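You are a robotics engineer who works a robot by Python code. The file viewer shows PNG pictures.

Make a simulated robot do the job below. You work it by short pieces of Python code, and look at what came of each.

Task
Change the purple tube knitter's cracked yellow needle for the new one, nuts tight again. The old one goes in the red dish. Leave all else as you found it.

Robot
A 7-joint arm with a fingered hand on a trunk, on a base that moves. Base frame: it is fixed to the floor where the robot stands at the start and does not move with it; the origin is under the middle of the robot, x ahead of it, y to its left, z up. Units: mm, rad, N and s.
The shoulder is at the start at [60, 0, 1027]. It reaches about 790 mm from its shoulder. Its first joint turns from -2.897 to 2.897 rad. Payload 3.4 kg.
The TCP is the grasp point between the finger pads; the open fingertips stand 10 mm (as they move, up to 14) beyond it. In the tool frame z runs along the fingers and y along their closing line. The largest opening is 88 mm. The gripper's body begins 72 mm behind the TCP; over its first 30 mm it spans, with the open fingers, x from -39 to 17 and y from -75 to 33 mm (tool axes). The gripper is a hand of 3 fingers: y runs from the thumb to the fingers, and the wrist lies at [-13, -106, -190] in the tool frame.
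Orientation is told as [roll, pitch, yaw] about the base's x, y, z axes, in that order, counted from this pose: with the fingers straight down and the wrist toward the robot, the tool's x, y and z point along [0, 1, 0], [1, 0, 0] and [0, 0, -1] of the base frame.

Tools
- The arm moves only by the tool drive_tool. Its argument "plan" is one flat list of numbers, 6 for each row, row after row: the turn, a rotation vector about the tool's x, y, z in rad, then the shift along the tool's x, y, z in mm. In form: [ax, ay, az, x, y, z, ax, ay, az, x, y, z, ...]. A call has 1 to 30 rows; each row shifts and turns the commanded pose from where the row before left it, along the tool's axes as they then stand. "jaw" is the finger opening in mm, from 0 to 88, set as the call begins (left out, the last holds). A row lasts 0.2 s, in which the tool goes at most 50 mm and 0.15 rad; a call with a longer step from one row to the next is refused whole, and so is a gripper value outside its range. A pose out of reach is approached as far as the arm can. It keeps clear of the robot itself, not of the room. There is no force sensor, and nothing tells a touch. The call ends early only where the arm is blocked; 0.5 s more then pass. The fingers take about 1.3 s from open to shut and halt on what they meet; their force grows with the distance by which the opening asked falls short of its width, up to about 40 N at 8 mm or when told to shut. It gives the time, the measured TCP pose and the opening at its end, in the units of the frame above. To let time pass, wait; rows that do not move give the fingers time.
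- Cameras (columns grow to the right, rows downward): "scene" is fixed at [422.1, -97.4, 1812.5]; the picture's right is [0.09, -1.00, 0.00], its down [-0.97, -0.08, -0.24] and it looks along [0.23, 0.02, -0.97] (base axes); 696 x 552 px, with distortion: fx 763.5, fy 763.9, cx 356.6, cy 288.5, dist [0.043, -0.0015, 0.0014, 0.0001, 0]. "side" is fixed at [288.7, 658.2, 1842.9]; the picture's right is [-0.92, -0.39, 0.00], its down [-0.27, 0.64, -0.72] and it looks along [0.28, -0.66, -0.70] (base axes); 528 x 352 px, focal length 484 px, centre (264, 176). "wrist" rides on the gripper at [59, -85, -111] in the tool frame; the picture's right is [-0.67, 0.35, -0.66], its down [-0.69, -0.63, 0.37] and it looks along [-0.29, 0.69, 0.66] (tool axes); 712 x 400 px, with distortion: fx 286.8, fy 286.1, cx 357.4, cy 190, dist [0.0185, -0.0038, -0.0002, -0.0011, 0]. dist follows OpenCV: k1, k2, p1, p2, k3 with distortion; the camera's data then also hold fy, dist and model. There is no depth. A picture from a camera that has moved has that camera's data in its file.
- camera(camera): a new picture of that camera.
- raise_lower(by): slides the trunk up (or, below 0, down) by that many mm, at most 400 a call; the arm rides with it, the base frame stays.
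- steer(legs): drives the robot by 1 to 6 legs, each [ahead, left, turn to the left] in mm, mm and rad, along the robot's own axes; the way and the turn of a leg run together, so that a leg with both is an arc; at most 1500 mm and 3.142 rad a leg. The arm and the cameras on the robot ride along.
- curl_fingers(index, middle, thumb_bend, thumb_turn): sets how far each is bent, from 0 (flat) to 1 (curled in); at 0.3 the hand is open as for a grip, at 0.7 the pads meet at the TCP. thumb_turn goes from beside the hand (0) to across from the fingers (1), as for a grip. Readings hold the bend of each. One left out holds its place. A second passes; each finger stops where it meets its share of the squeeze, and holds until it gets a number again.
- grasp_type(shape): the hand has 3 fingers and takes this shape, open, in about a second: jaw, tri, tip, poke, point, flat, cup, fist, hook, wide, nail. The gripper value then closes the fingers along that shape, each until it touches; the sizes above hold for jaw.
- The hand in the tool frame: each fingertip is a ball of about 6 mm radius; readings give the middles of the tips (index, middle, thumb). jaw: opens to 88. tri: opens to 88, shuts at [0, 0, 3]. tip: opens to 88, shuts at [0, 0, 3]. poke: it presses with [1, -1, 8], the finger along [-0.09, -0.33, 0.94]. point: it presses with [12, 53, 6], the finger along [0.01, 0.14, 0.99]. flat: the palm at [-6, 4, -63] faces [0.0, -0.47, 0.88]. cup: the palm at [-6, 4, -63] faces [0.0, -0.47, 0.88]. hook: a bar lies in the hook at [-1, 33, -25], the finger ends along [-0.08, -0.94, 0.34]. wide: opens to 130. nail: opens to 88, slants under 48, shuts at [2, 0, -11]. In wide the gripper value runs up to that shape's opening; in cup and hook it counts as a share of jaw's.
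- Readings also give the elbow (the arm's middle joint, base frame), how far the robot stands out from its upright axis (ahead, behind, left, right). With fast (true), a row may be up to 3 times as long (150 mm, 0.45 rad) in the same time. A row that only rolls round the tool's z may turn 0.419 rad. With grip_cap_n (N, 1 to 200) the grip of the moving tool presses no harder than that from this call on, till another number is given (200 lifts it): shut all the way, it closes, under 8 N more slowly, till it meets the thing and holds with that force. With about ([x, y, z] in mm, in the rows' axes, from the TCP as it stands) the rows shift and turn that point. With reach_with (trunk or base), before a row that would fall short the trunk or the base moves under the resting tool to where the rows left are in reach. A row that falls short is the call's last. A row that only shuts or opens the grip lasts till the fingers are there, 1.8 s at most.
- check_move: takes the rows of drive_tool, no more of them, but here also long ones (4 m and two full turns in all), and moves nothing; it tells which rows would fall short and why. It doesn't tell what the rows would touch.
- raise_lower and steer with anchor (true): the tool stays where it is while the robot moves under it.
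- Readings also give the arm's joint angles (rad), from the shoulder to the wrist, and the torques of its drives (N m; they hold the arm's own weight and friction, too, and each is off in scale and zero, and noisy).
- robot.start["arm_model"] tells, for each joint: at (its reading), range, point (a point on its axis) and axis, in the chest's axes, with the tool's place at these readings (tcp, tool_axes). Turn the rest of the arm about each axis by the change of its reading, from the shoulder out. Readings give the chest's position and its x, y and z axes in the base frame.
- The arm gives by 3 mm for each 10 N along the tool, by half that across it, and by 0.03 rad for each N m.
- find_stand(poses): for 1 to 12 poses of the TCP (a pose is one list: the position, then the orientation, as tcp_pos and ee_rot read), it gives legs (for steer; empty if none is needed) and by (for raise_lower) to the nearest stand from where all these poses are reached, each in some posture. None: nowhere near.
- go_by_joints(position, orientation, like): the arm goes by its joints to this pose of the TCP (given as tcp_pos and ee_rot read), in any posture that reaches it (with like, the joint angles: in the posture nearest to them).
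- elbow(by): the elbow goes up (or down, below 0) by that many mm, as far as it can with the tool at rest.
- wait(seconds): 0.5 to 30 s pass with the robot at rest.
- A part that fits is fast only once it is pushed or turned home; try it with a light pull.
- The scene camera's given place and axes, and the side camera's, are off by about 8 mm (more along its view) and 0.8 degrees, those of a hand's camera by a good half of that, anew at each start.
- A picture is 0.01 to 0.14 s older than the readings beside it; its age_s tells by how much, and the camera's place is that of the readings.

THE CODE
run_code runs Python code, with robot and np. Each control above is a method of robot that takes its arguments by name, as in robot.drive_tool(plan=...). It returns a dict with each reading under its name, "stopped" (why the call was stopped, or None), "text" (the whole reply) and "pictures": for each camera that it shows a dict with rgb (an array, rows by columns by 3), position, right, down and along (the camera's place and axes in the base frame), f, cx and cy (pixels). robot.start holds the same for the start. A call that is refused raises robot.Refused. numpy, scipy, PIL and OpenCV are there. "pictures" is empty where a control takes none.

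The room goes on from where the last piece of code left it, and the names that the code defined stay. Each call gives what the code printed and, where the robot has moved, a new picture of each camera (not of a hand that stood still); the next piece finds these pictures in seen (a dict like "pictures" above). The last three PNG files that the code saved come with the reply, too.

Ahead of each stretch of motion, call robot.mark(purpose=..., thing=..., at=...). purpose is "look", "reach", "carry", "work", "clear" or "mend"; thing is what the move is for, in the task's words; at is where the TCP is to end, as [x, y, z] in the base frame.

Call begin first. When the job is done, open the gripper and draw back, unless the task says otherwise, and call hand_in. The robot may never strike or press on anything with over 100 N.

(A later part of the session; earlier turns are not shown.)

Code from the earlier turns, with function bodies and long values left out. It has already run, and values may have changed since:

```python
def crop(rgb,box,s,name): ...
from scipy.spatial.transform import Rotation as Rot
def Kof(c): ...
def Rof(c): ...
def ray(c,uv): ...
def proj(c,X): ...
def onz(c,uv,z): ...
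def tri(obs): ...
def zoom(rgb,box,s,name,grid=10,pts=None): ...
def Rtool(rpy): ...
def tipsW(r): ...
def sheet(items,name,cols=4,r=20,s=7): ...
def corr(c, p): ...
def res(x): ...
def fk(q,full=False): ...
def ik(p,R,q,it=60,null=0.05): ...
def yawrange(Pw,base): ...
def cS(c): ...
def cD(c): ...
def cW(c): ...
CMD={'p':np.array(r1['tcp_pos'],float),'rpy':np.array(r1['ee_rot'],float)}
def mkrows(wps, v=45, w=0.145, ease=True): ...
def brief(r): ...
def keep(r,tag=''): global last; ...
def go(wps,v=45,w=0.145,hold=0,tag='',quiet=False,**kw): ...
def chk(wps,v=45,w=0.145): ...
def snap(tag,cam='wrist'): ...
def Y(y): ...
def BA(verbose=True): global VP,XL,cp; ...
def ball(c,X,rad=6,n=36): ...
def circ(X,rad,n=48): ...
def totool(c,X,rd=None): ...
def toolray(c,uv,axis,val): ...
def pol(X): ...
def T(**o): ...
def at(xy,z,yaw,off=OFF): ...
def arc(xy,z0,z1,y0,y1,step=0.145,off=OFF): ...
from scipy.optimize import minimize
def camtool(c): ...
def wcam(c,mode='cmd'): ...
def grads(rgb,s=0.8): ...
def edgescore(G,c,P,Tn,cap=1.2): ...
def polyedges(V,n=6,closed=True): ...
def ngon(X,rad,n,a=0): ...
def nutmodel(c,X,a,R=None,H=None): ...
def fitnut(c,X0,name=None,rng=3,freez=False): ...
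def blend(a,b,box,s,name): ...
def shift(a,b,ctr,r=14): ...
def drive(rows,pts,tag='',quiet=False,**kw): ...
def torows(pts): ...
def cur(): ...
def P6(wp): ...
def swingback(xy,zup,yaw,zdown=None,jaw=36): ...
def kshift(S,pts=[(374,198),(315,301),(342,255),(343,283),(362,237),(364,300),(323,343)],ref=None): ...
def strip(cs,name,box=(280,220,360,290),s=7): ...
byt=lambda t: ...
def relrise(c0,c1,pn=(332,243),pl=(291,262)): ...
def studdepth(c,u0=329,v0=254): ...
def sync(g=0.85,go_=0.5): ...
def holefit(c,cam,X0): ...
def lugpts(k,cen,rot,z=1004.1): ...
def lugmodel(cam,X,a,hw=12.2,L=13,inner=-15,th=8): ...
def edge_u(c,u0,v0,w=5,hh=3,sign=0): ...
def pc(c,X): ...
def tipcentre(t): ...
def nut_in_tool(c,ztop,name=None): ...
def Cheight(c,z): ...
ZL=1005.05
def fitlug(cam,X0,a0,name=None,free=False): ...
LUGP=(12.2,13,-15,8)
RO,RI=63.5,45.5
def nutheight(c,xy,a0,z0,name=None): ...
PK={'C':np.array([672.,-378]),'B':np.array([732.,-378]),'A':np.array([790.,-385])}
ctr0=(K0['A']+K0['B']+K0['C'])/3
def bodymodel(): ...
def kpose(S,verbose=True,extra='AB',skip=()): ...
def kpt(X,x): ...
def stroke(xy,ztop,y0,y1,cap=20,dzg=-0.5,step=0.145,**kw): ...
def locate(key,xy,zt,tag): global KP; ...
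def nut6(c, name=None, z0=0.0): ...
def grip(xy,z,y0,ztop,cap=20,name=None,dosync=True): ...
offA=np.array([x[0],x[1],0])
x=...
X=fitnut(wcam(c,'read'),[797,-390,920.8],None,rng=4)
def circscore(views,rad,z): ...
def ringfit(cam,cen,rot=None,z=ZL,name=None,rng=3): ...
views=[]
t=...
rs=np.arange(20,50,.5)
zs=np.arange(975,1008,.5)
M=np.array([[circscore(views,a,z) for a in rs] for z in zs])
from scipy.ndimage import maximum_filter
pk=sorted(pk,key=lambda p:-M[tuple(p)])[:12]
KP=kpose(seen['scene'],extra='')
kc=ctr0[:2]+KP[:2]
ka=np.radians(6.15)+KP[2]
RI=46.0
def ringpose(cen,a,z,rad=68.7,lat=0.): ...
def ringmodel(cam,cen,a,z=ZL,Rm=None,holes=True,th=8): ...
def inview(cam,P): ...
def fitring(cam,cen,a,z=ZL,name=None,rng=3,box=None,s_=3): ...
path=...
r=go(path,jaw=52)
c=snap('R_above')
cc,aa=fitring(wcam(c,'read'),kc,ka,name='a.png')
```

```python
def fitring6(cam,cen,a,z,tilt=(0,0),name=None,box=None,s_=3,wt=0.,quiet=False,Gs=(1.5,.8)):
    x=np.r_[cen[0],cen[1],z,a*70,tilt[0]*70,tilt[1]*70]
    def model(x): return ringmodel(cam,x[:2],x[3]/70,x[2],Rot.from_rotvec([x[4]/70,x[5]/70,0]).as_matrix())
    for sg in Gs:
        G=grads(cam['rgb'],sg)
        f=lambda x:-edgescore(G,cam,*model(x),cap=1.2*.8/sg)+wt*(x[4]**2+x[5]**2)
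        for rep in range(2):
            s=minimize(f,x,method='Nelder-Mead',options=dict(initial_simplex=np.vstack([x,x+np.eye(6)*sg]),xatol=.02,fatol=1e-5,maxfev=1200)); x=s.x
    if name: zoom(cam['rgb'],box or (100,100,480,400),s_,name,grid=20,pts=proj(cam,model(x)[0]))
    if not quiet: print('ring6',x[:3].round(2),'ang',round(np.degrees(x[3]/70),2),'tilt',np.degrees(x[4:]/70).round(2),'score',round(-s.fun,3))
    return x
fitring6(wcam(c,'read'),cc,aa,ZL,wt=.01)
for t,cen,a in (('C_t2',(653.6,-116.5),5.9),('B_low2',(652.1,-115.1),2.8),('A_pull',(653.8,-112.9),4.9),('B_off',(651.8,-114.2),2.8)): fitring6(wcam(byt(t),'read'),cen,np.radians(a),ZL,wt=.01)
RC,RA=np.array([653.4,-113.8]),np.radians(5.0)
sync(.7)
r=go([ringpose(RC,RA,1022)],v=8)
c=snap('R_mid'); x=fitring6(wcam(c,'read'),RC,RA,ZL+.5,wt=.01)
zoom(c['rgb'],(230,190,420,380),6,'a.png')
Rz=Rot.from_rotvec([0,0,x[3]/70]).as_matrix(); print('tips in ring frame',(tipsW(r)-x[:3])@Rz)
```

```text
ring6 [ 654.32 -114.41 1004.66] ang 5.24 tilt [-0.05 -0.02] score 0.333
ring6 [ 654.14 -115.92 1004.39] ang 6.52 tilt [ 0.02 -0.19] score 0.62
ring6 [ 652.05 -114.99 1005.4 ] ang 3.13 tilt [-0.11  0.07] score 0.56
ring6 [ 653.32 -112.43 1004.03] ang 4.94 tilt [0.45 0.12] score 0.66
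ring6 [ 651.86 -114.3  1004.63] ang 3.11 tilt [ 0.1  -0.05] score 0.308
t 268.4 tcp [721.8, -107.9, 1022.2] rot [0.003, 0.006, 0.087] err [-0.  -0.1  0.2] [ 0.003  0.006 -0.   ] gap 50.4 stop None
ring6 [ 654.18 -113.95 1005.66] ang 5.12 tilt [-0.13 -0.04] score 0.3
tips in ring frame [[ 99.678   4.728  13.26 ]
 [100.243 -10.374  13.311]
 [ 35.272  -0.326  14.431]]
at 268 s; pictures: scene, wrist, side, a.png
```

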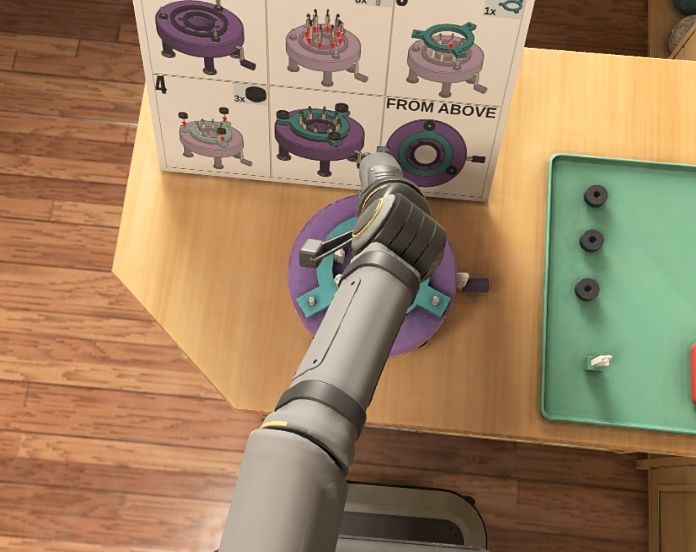

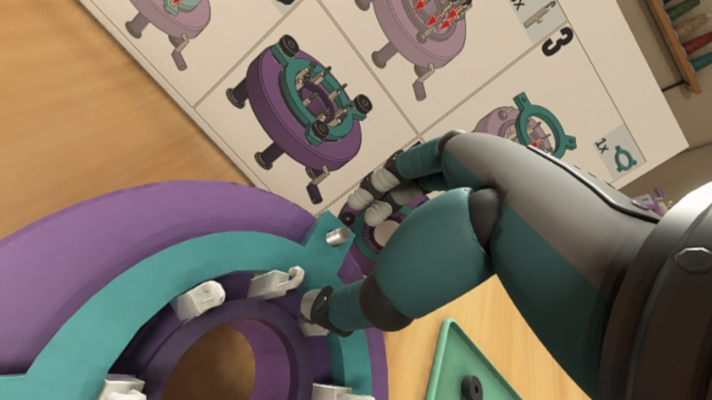

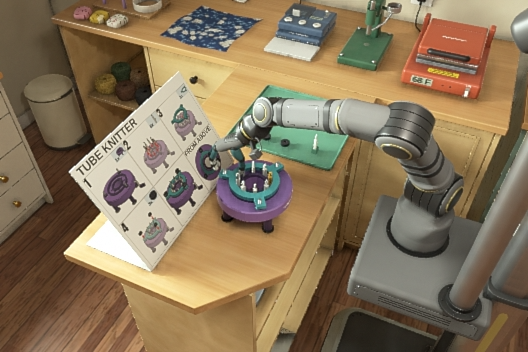

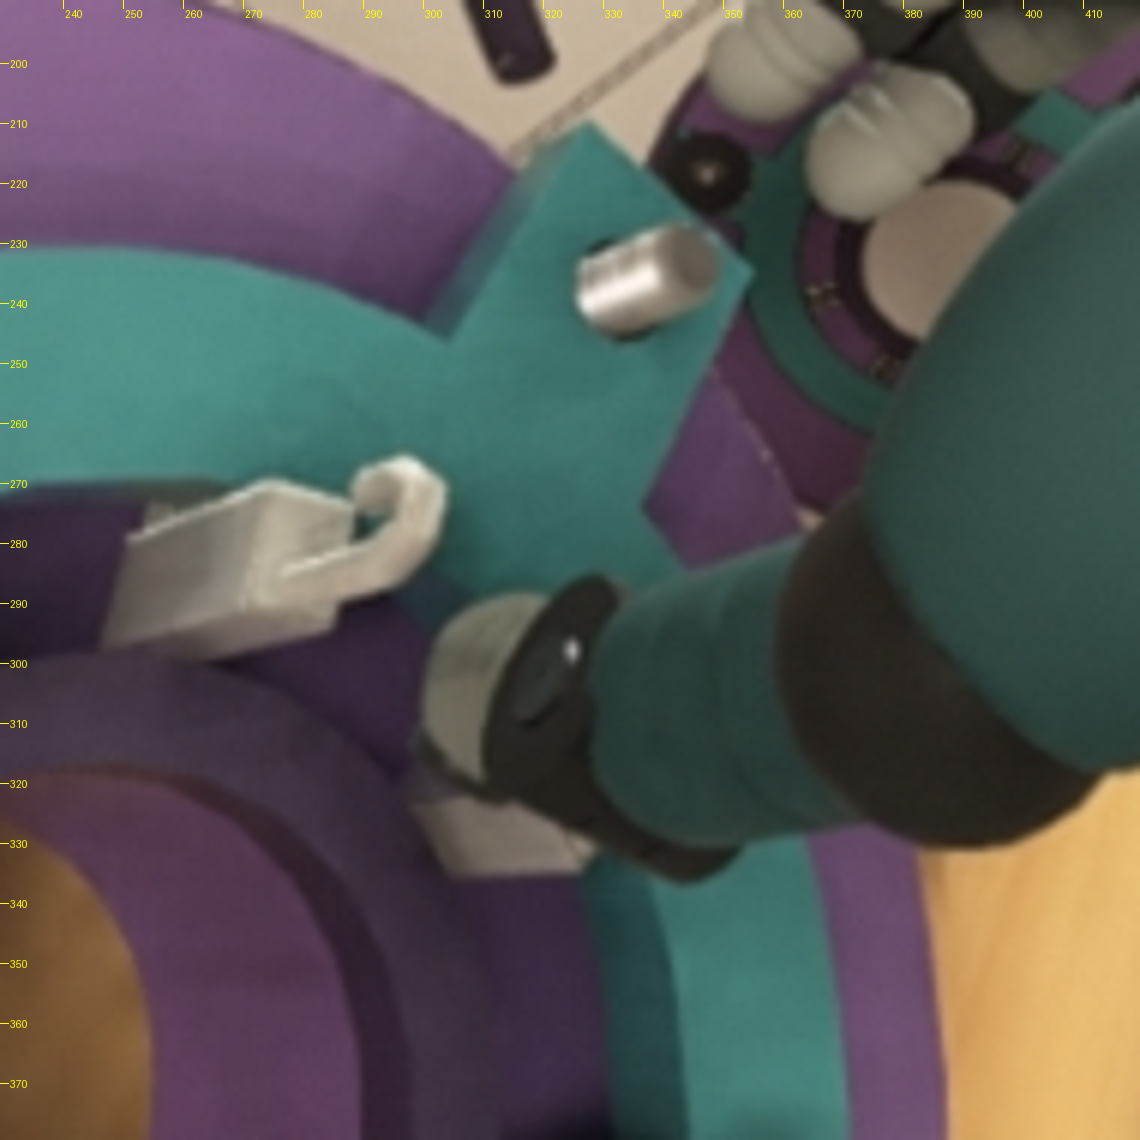

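```python
RC=np.array([654.0,-113.9])
r=go([ringpose(RC,RA,1004.8,68.5,0.8)],v=6)
c=snap('R_low'); x=fitring6(wcam(c,'read'),RC,RA,ZL+.3,wt=.01)
Rz=Rot.from_rotvec([0,0,x[3]/70]).as_matrix(); tr=(tipsW(r)-x[:3])@Rz; print('tips in ring frame',tr)
zoom(c['rgb'],(230,170,420,360),6,'a.png')
if abs(tr[2,1])<2.2 and tr[1,1]>-11.2 and -6<tr[1,2]<-1.5:
    r=go([],hold=1,jaw=0,grip_cap_n=18); c=snap('R_grip'); x=fitring6(wcam(c,'read'),x[:2],x[3]/70,x[2])
    print('tips in ring frame',(tipsW(r)-x[:3])@Rz)
    zoom(c['rgb'],(230,170,420,360),6,'b.png')
```

```text
t 269.3 tcp [721.4, -106.8, 1006.4] rot [0.005, 0.006, 0.087] err [-0.8  0.3  1.6] [ 0.005  0.006 -0.   ] gap 50.3 stop None
ring6 [ 654.36 -113.52 1005.26] ang 5.18 tilt [-0.14 -0.06] score 0.291
tips in ring frame [[99.169  5.339 -2.124]
 [99.717 -9.763 -2.103]
 [34.757  0.36  -0.964]]
t 270.9 tcp [722.8, -108.6, 1006.0] rot [0.003, 0.004, 0.087] err [ 0.6 -1.5  1.2] [ 0.003  0.004 -0.   ] gap 37.6 stop None
ring6 [ 653.95 -114.98 1006.29] ang 4.75 tilt [-0.21  0.31] score 0.268
tips in ring frame [[93.941  3.56  -3.274]
 [93.701 -8.641 -2.71 ]
 [43.234  0.433 -2.081]]
at 271 s; pictures: scene, wrist, side, a.png, b.png
```

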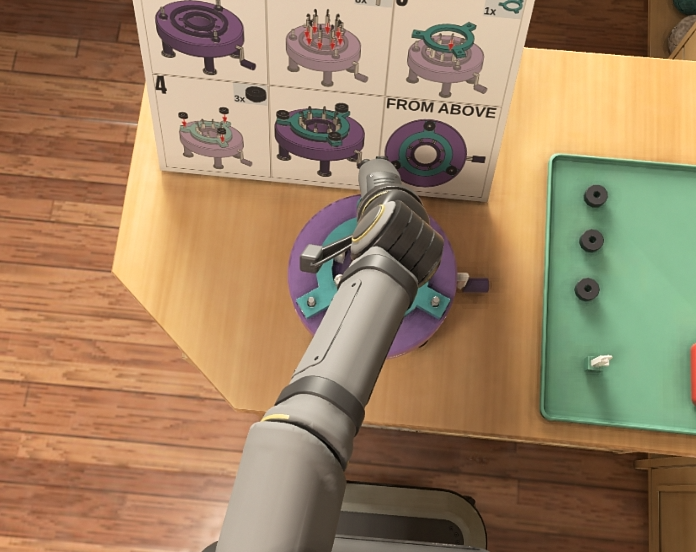

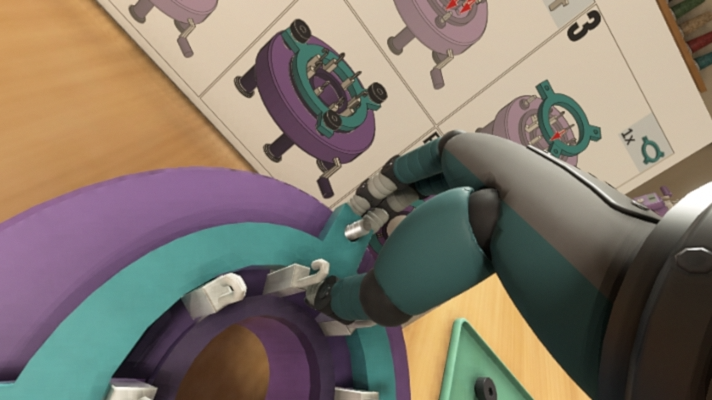

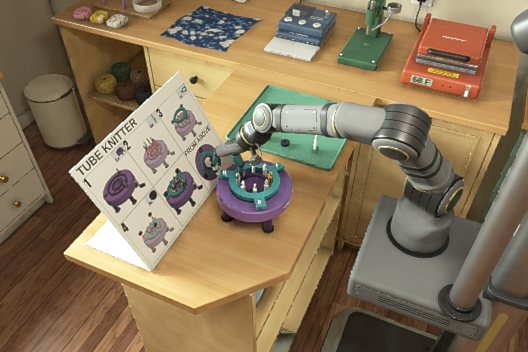

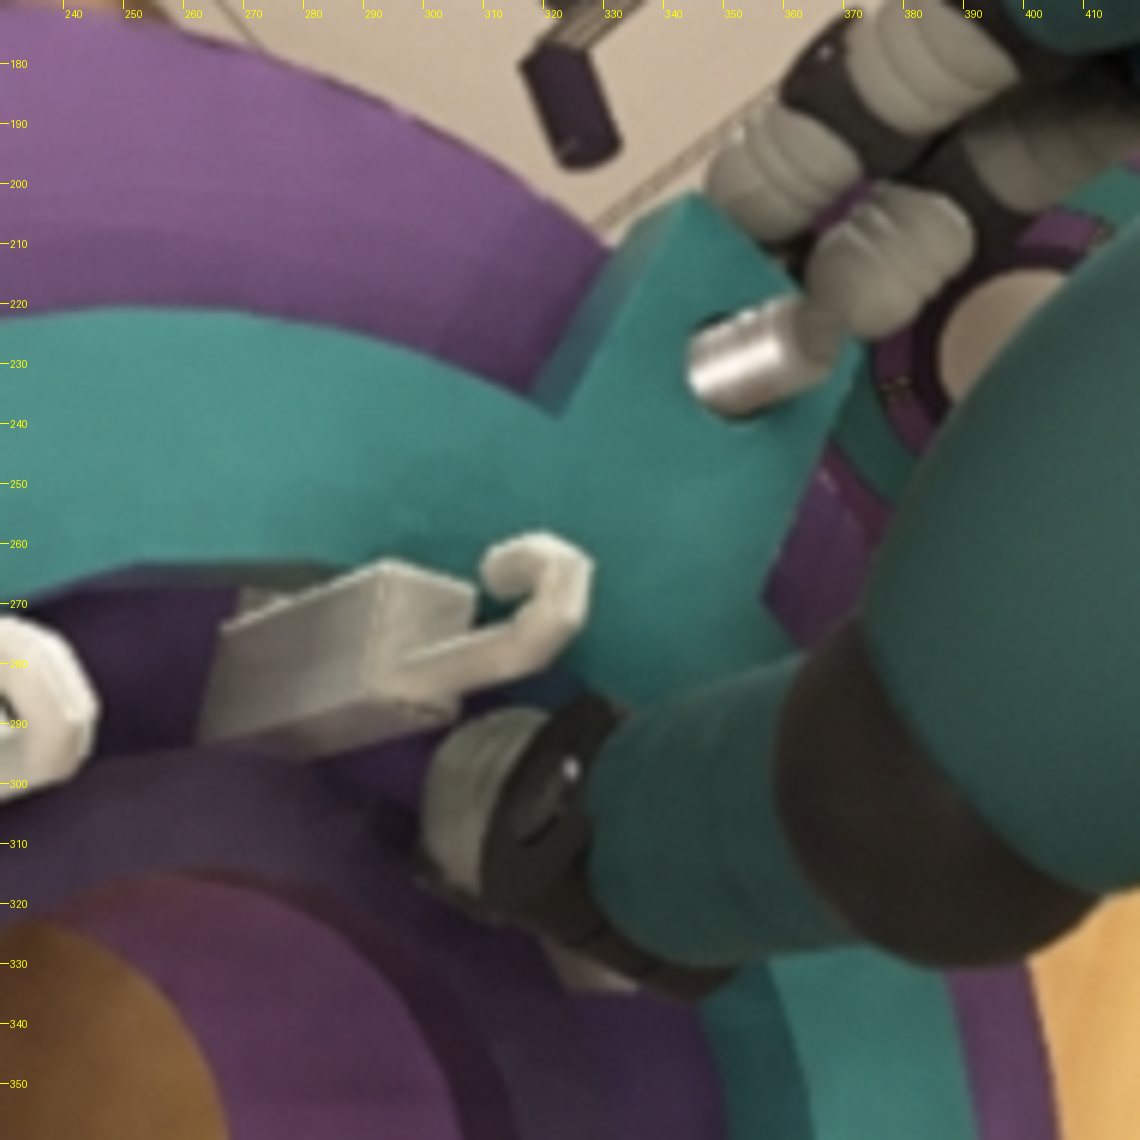

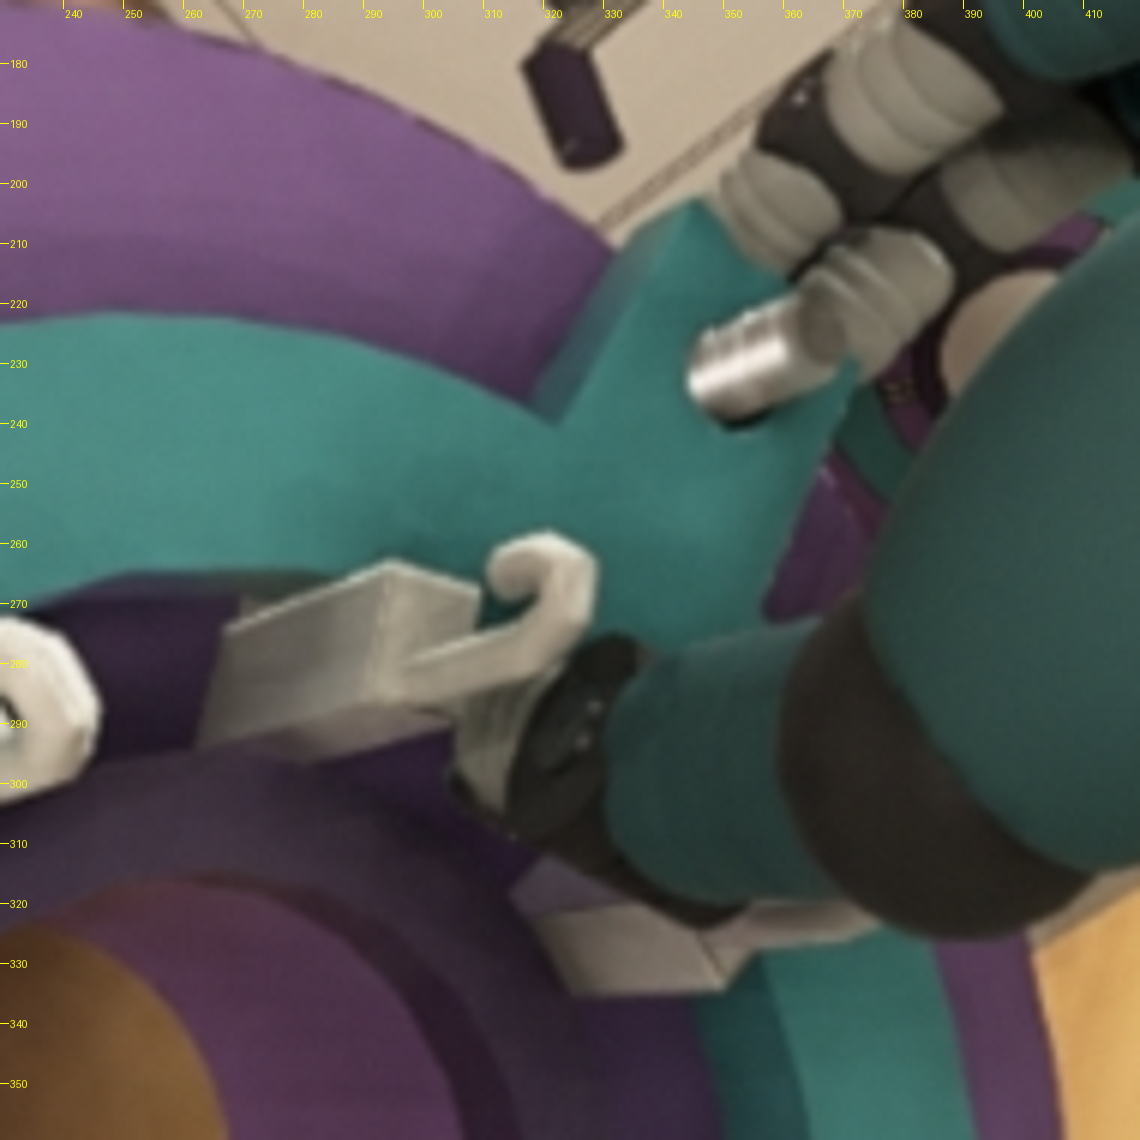

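```python
robot.mark(purpose='carry',thing='teal ring',at=[780,-500,914])
xg=fitring6(wcam(c),x[:2],x[3]/70,x[2]); cG=c; pG=CMD['p'].copy()
SA=seen['scene']
r=go([(CMD['p']+[0,0,6],CMD['rpy'])],v=2)
c=snap('R_up1'); x=fitring6(wcam(c),xg[:2],xg[3]/70,xg[2]+6,name='a.png',box=(0,150,480,400),s_=2); print(r['fingertips'])
kshift(robot.camera(camera='scene')['pictures']['scene'],[(311,300),(437,301),(323,343),(480,285)],ref=SA)
zoom(c['rgb'],(230,170,420,360),6,'b.png')
```

```text
ring6 [ 653.52 -113.55 1004.61] ang 4.78 tilt [-0.45  0.01] score 0.268
t 272.1 tcp [723.3, -107.3, 1010.1] rot [0.002, 0.001, 0.086] err [ 1.1 -0.2 -0.7] [ 0.002  0.001 -0.001] gap 36.2 stop None
ring6 [ 653.21 -113.48 1010.08] ang 4.65 tilt [-1.69 -0.21] score 0.3
[[3.5, 24.8, 2.9], [-10.0, 25.3, 3.0], [0.2, -25.9, 1.9]]
(311, 300) (array([-0.5 , -1.61], dtype=float32), 0.94); (437, 301) (array([ 0.62, -1.82], dtype=float32), 0.931); (323, 343) (array([-1.68, -0.31], dtype=float32), 0.891); (480, 285) (array([ 0.02, -0.03], dtype=float32), 0.998);
at 272 s; pictures: scene, wrist, side, a.png, b.png
```

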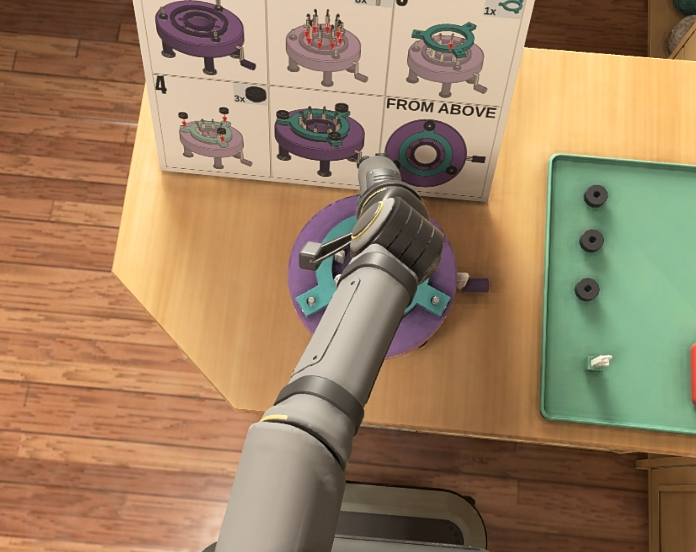

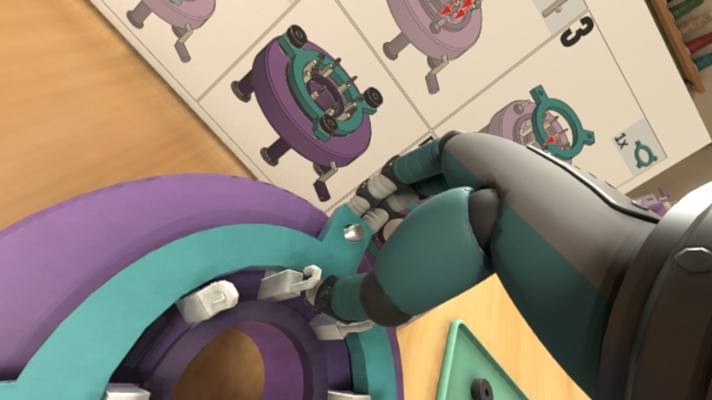

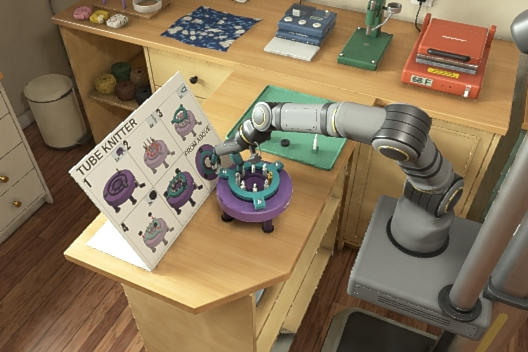

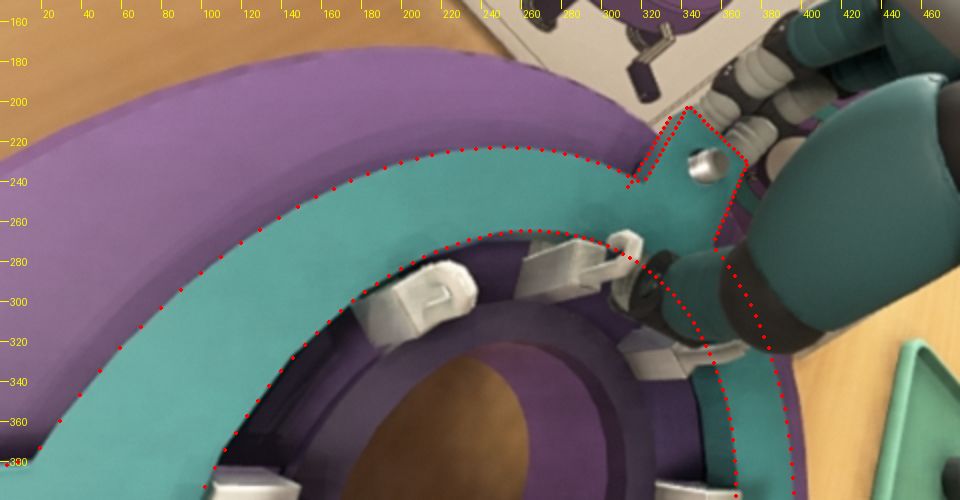

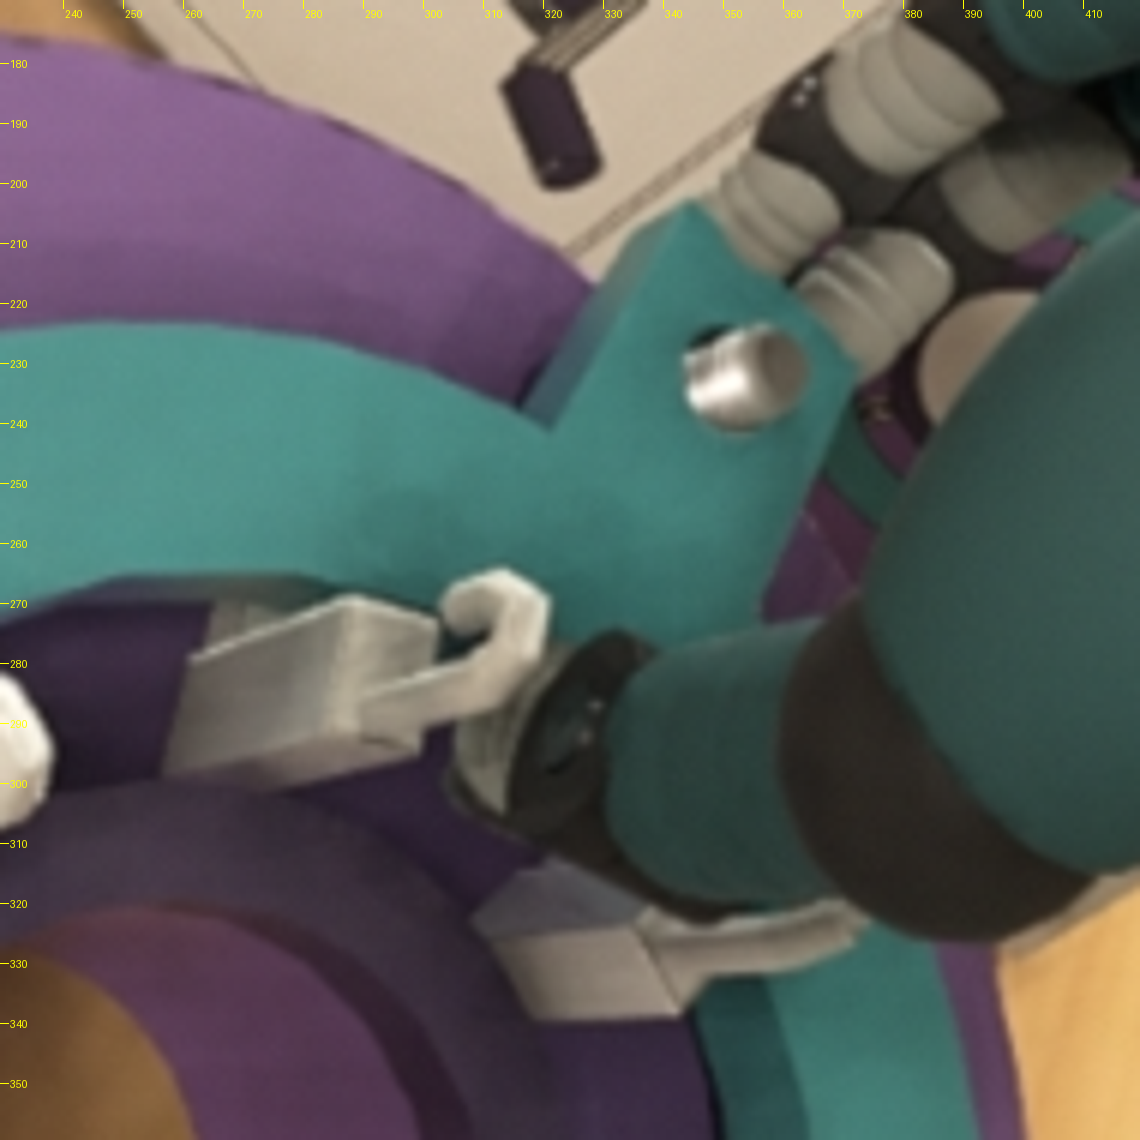

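```python
r=go([(CMD['p']+[0,0,15],CMD['rpy'])],v=3)
c=snap('R_up2'); x=fitring6(wcam(c),x[:2],x[3]/70,x[2]+15,tilt=x[4:]/70,name='a.png',box=(0,150,480,400),s_=2); print(r['fingertips'])
S=robot.camera(camera='scene')['pictures']['scene']; kshift(S,[(480,285),(296,270),(345,355)],ref=SA)
zoom(S['rgb'],(280,180,480,370),5,'b.png')
zoom(robot.camera(camera='side')['pictures']['side']['rgb'],(205,140,305,235),10,'c.png')
```

```text
t 273.5 tcp [723.6, -108.0, 1025.4] rot [0.002, 0.001, 0.086] err [ 1.4 -0.9 -0.4] [ 0.002  0.001 -0.001] gap 36.2 stop None
ring6 [ 653.47 -113.78 1024.89] ang 4.71 tilt [-0.98 -0.16] score 0.301
[[3.5, 24.8, 2.9], [-10.0, 25.3, 3.0], [0.2, -25.9, 1.9]]
(480, 285) (array([-0.  , -0.07], dtype=float32), 0.994); (296, 270) (array([-1.37, -7.46], dtype=float32), 0.868); (345, 355) (array([ 0.66, -6.88], dtype=float32), 0.917);
at 273 s; pictures: scene, wrist, side, a.png, b.png, c.png
```

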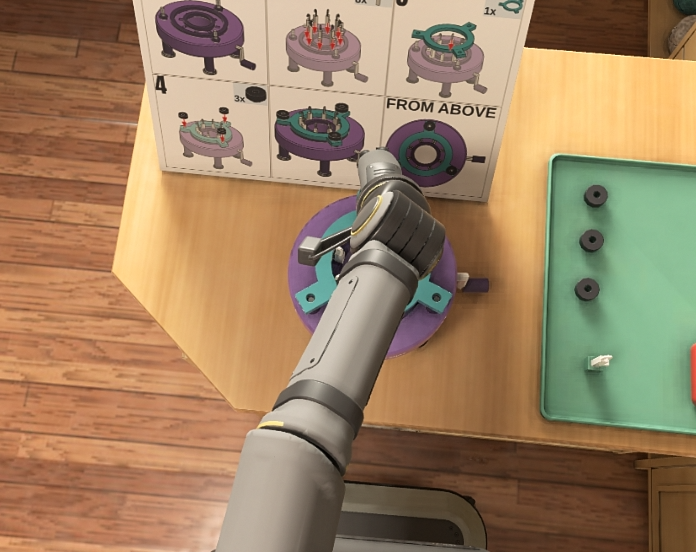

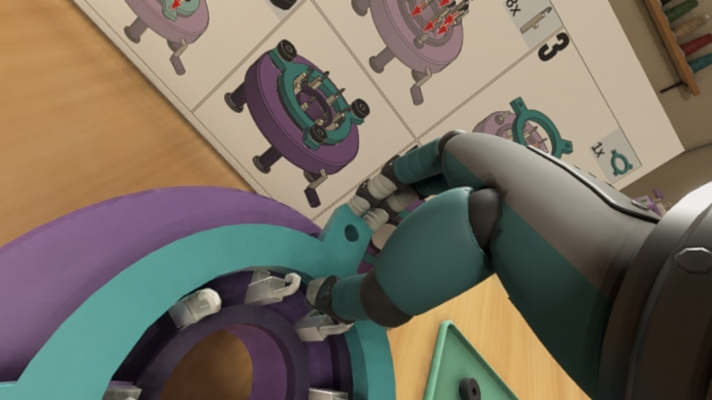

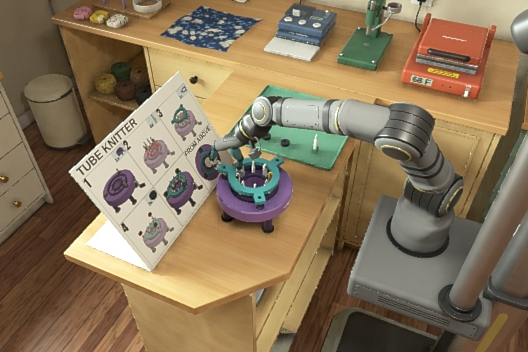

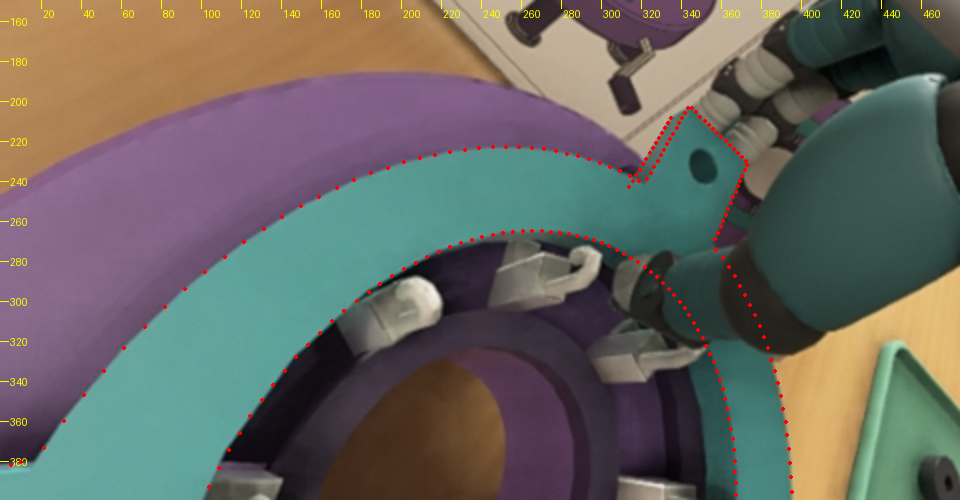

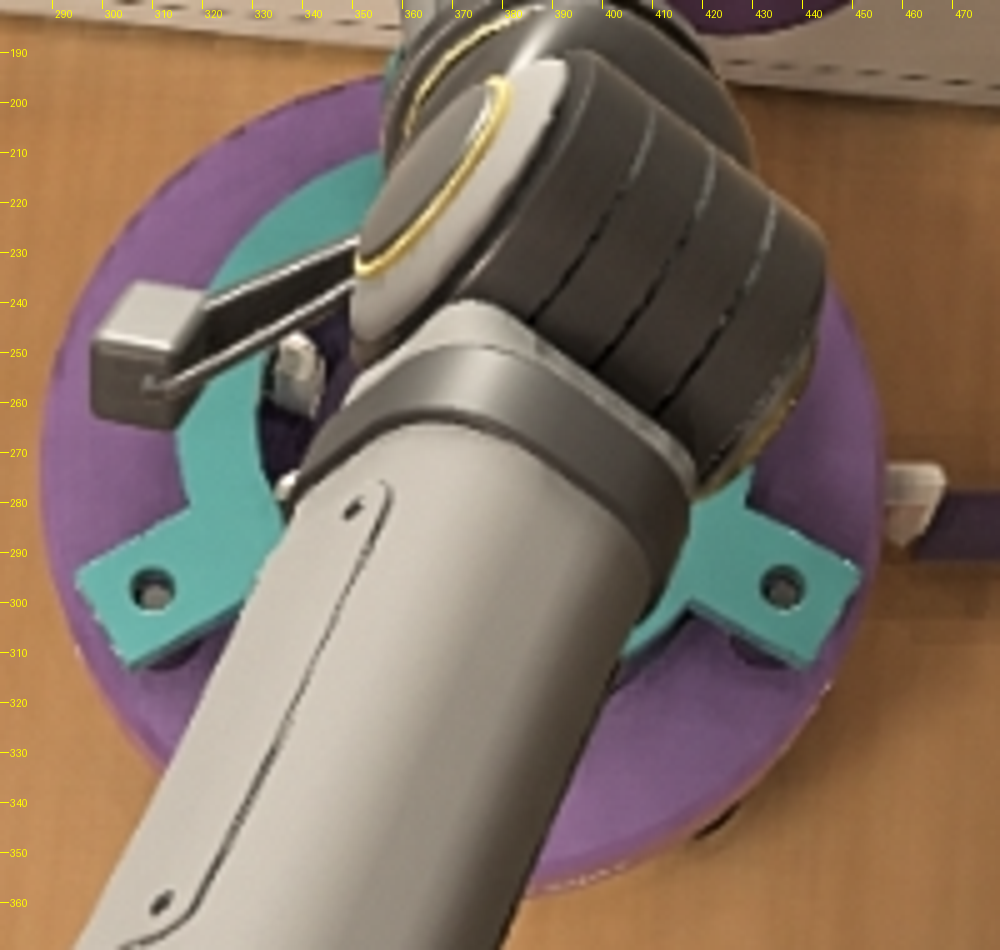

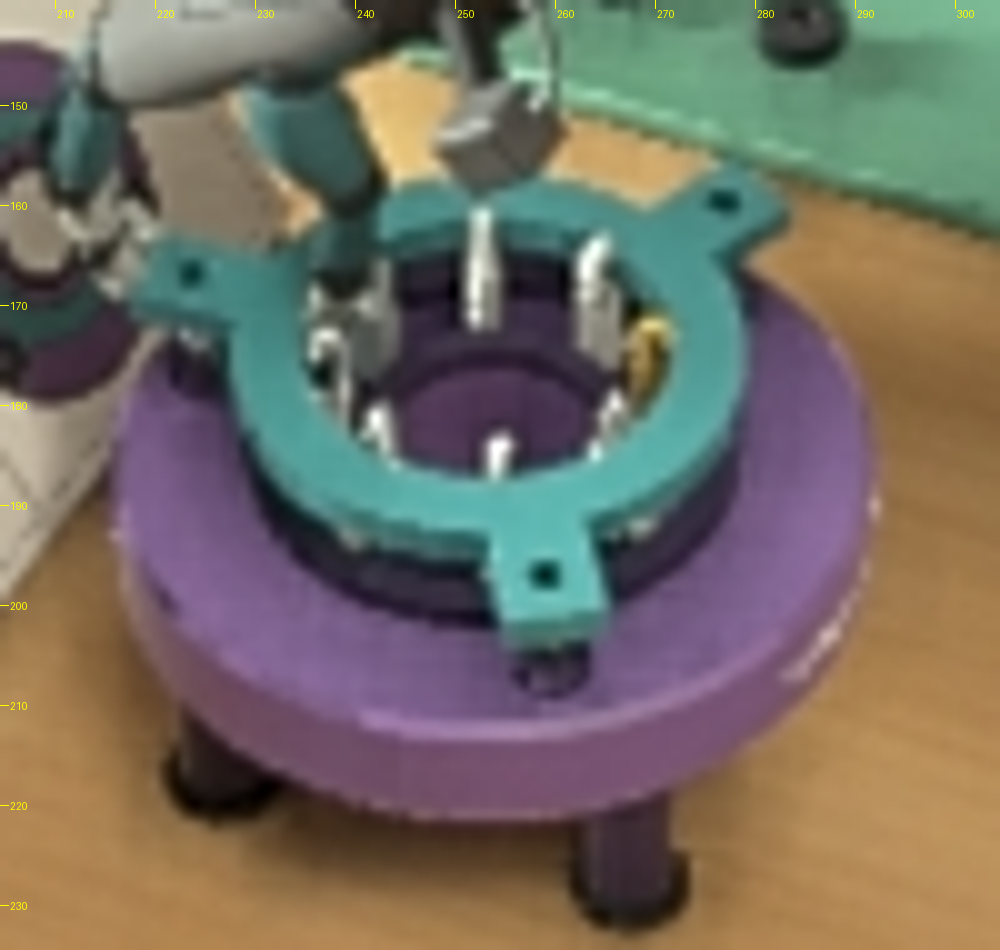

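```python
S_up2=S; pUp2=CMD['p'].copy()
r=go([(CMD['p']+[0,0,20],CMD['rpy'])],v=5)
c=snap('R_up3'); S_up3=robot.camera(camera='scene')['pictures']['scene']
x=fitring6(wcam(c),x[:2],x[3]/70,x[2]+20,tilt=x[4:]/70)
zoom(robot.camera(camera='side')['pictures']['side']['rgb'],(205,130,305,235),10,'c.png')
RP=np.array([714.,-500]); RPA=0.0
path=[(CMD['p']+[0,0,15],CMD['rpy'],15),ringpose([680,-260],.05,1062),ringpose([708,-440],0,1030),ringpose(RP,RPA,965),ringpose(RP,RPA,930)]
print(chk(path+[ringpose(RP,RPA,912)],v=100))
```

```text
t 274.7 tcp [722.3, -105.5, 1045.1] rot [0.002, 0.003, 0.086] err [ 0.1  1.6 -0.7] [ 0.002  0.003 -0.001] gap 36.2 stop None
ring6 [ 653.61 -114.1  1044.58] ang 4.9 tilt [-1.41 -0.34] score 0.29
every row is in reach
fingertips at the last pose, as now bent (base frame): [[809.0, -496.0, 908.0], [809.0, -510.0, 908.0], [758.0, -500.0, 909.0]]
at 275 s; pictures: scene, wrist, side, c.png
```

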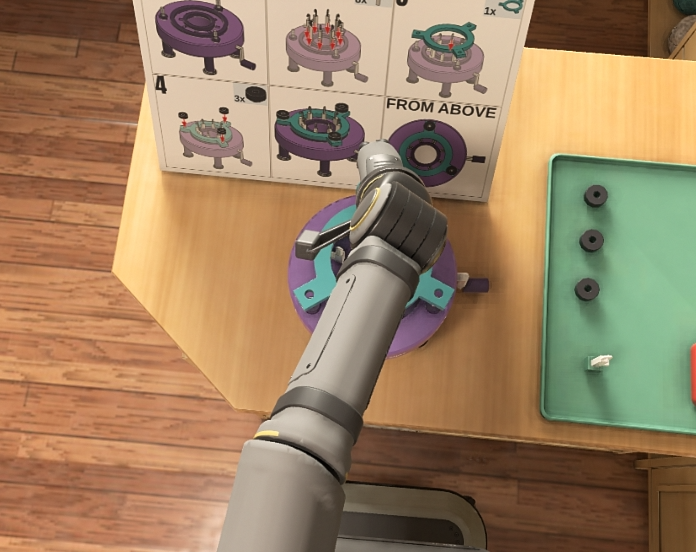

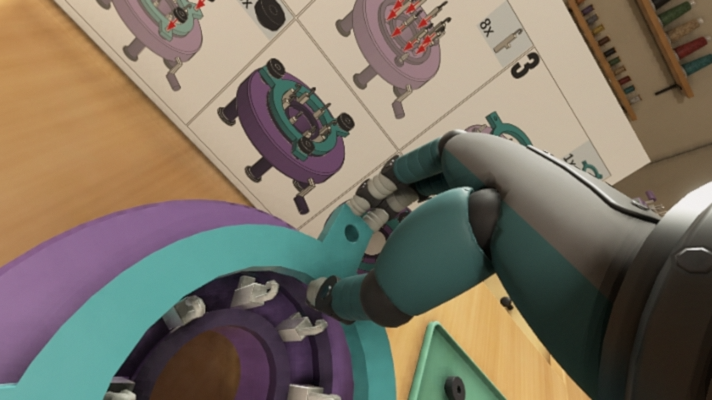

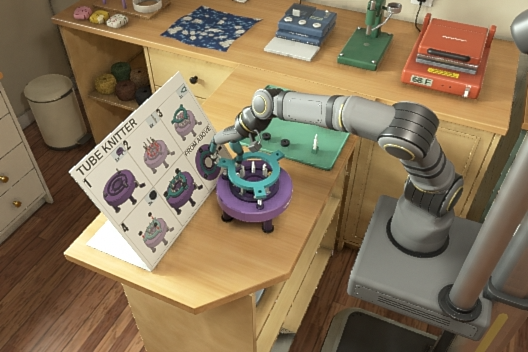

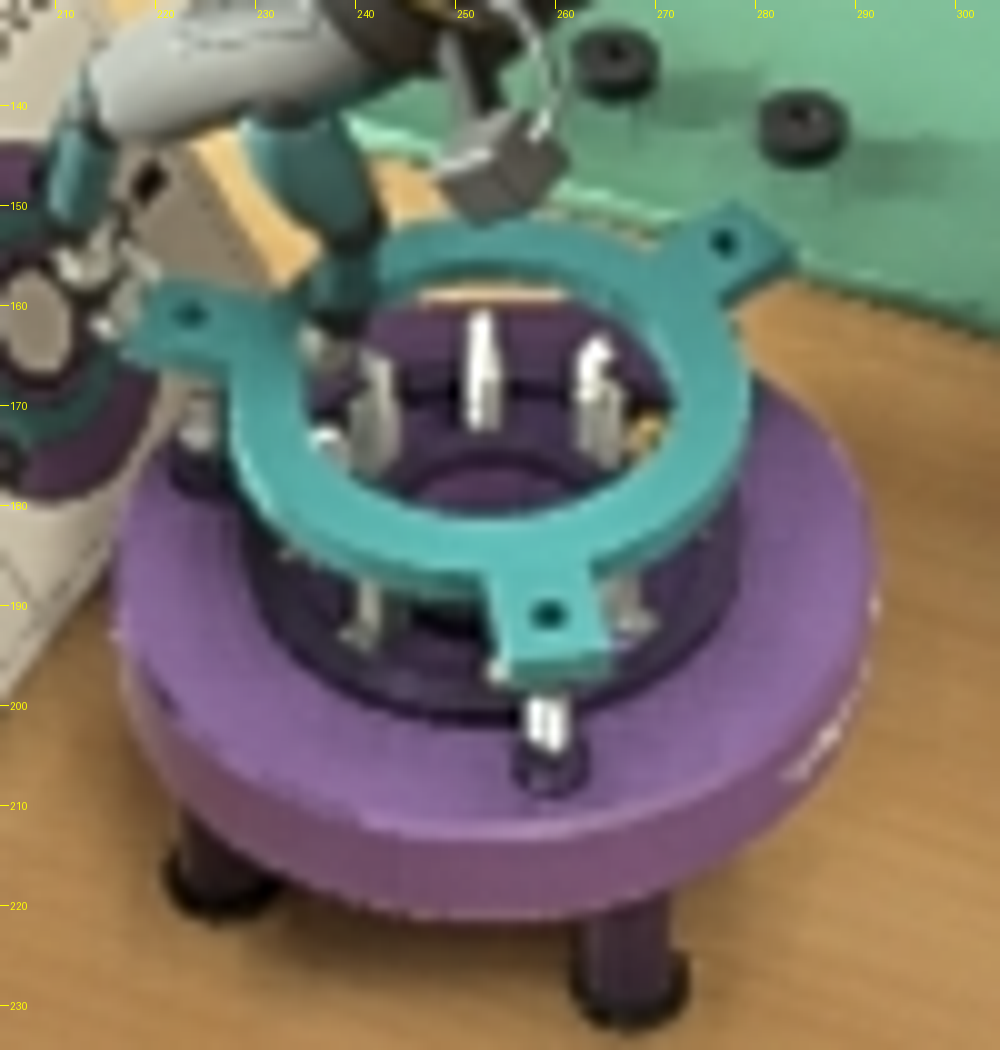

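```python
r=go(path,v=40)
c=snap('R_tray'); x=fitring6(wcam(c),RP,RPA-.005,930,tilt=(-.02,0),name='a.png',box=(0,150,480,400),s_=2)
S_open=robot.camera(camera='scene')['pictures']['scene']
zoom(S_open['rgb'],(290,185,460,350),6,'b.png')
```

```text
t 278.7 tcp [785.1, -499.3, 928.8] rot [0.002, 0.005, 0.005] err [ 2.4  0.7 -1.2] [0.002 0.005 0.005] gap 36.0 stop None
ring6 [ 712.98 -501.64  929.16] ang 0.82 tilt [-0.02 -0.58] score 0.273
at 279 s; pictures: scene, wrist, side, a.png, b.png
```

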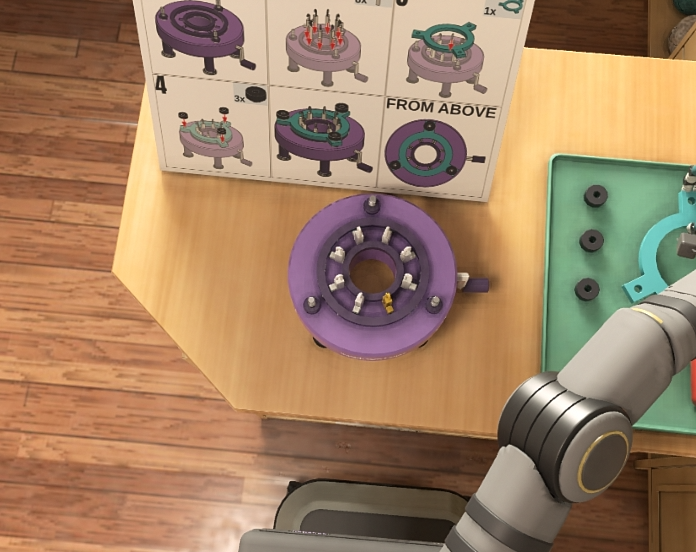

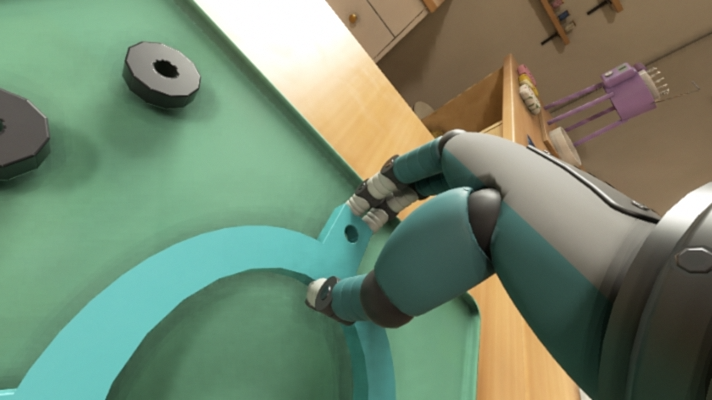

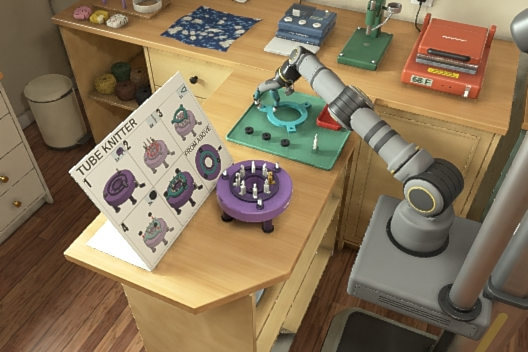

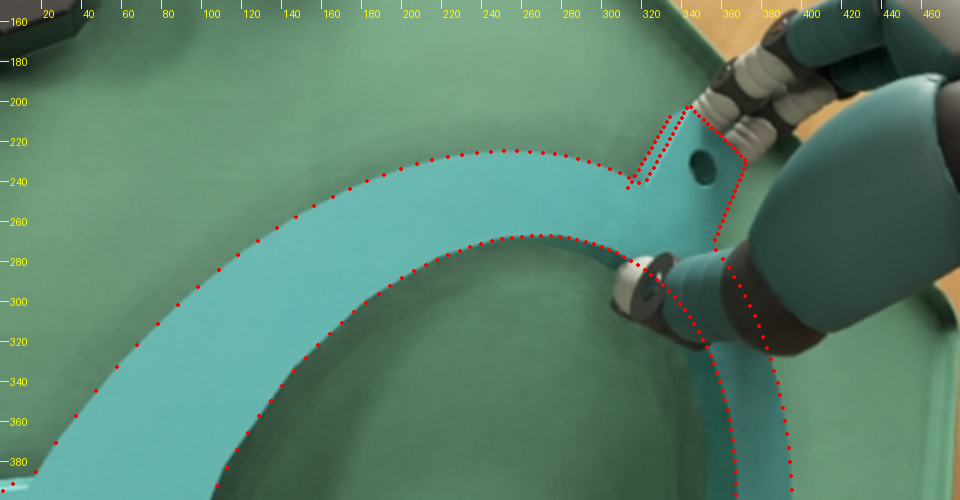

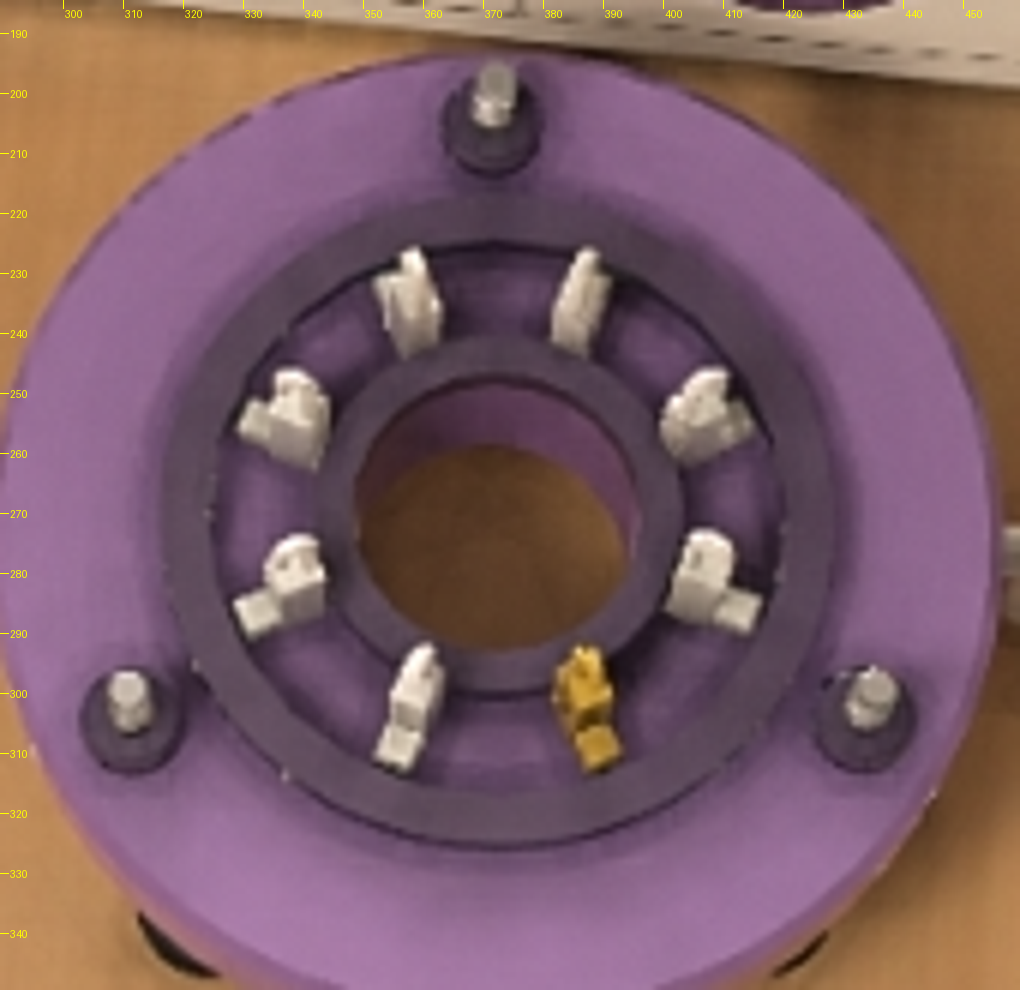

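```python
cA=c
r=go([(CMD['p']+[0,0,-10],CMD['rpy'],5),(CMD['p']+[0,0,-15],CMD['rpy'],2.5)])
c=snap('R_down'); x=fitring6(wcam(c),x[:2],x[3]/70,x[2]-15,tilt=x[4:]/70); print(r['fingertips'])
robot.mark(purpose='clear',thing='teal ring',at=[783,-500,960])
r=go([],hold=1,jaw=50)
c=snap('R_parked'); xR=fitring6(wcam(c),x[:2],x[3]/70,x[2]-1,tilt=(0,0),name='a.png',box=(0,150,480,400),s_=2); pRing=CMD['p'].copy()
```

```text
t 279.7 tcp [783.1, -499.5, 913.9] rot [0.002, 0.003, 0.005] err [ 0.4  0.5 -1.1] [0.002 0.003 0.005] gap 36.0 stop None
ring6 [ 713.16 -501.67  914.44] ang 0.62 tilt [-0.28 -0.04] score 0.29
[[5.3, 24.3, 3.4], [-9.1, 24.3, 2.3], [0.3, -26.6, 2.5]]
t 281.0 tcp [782.7, -499.9, 913.6] rot [0.002, 0.003, 0.005] err [ 0.   0.1 -1.4] [0.002 0.003 0.005] gap 52.4 stop None
ring6 [ 712.22 -501.43  914.13] ang 0.81 tilt [-0.47 -0.63] score 0.309
at 281 s; pictures: scene, wrist, side, a.png
```

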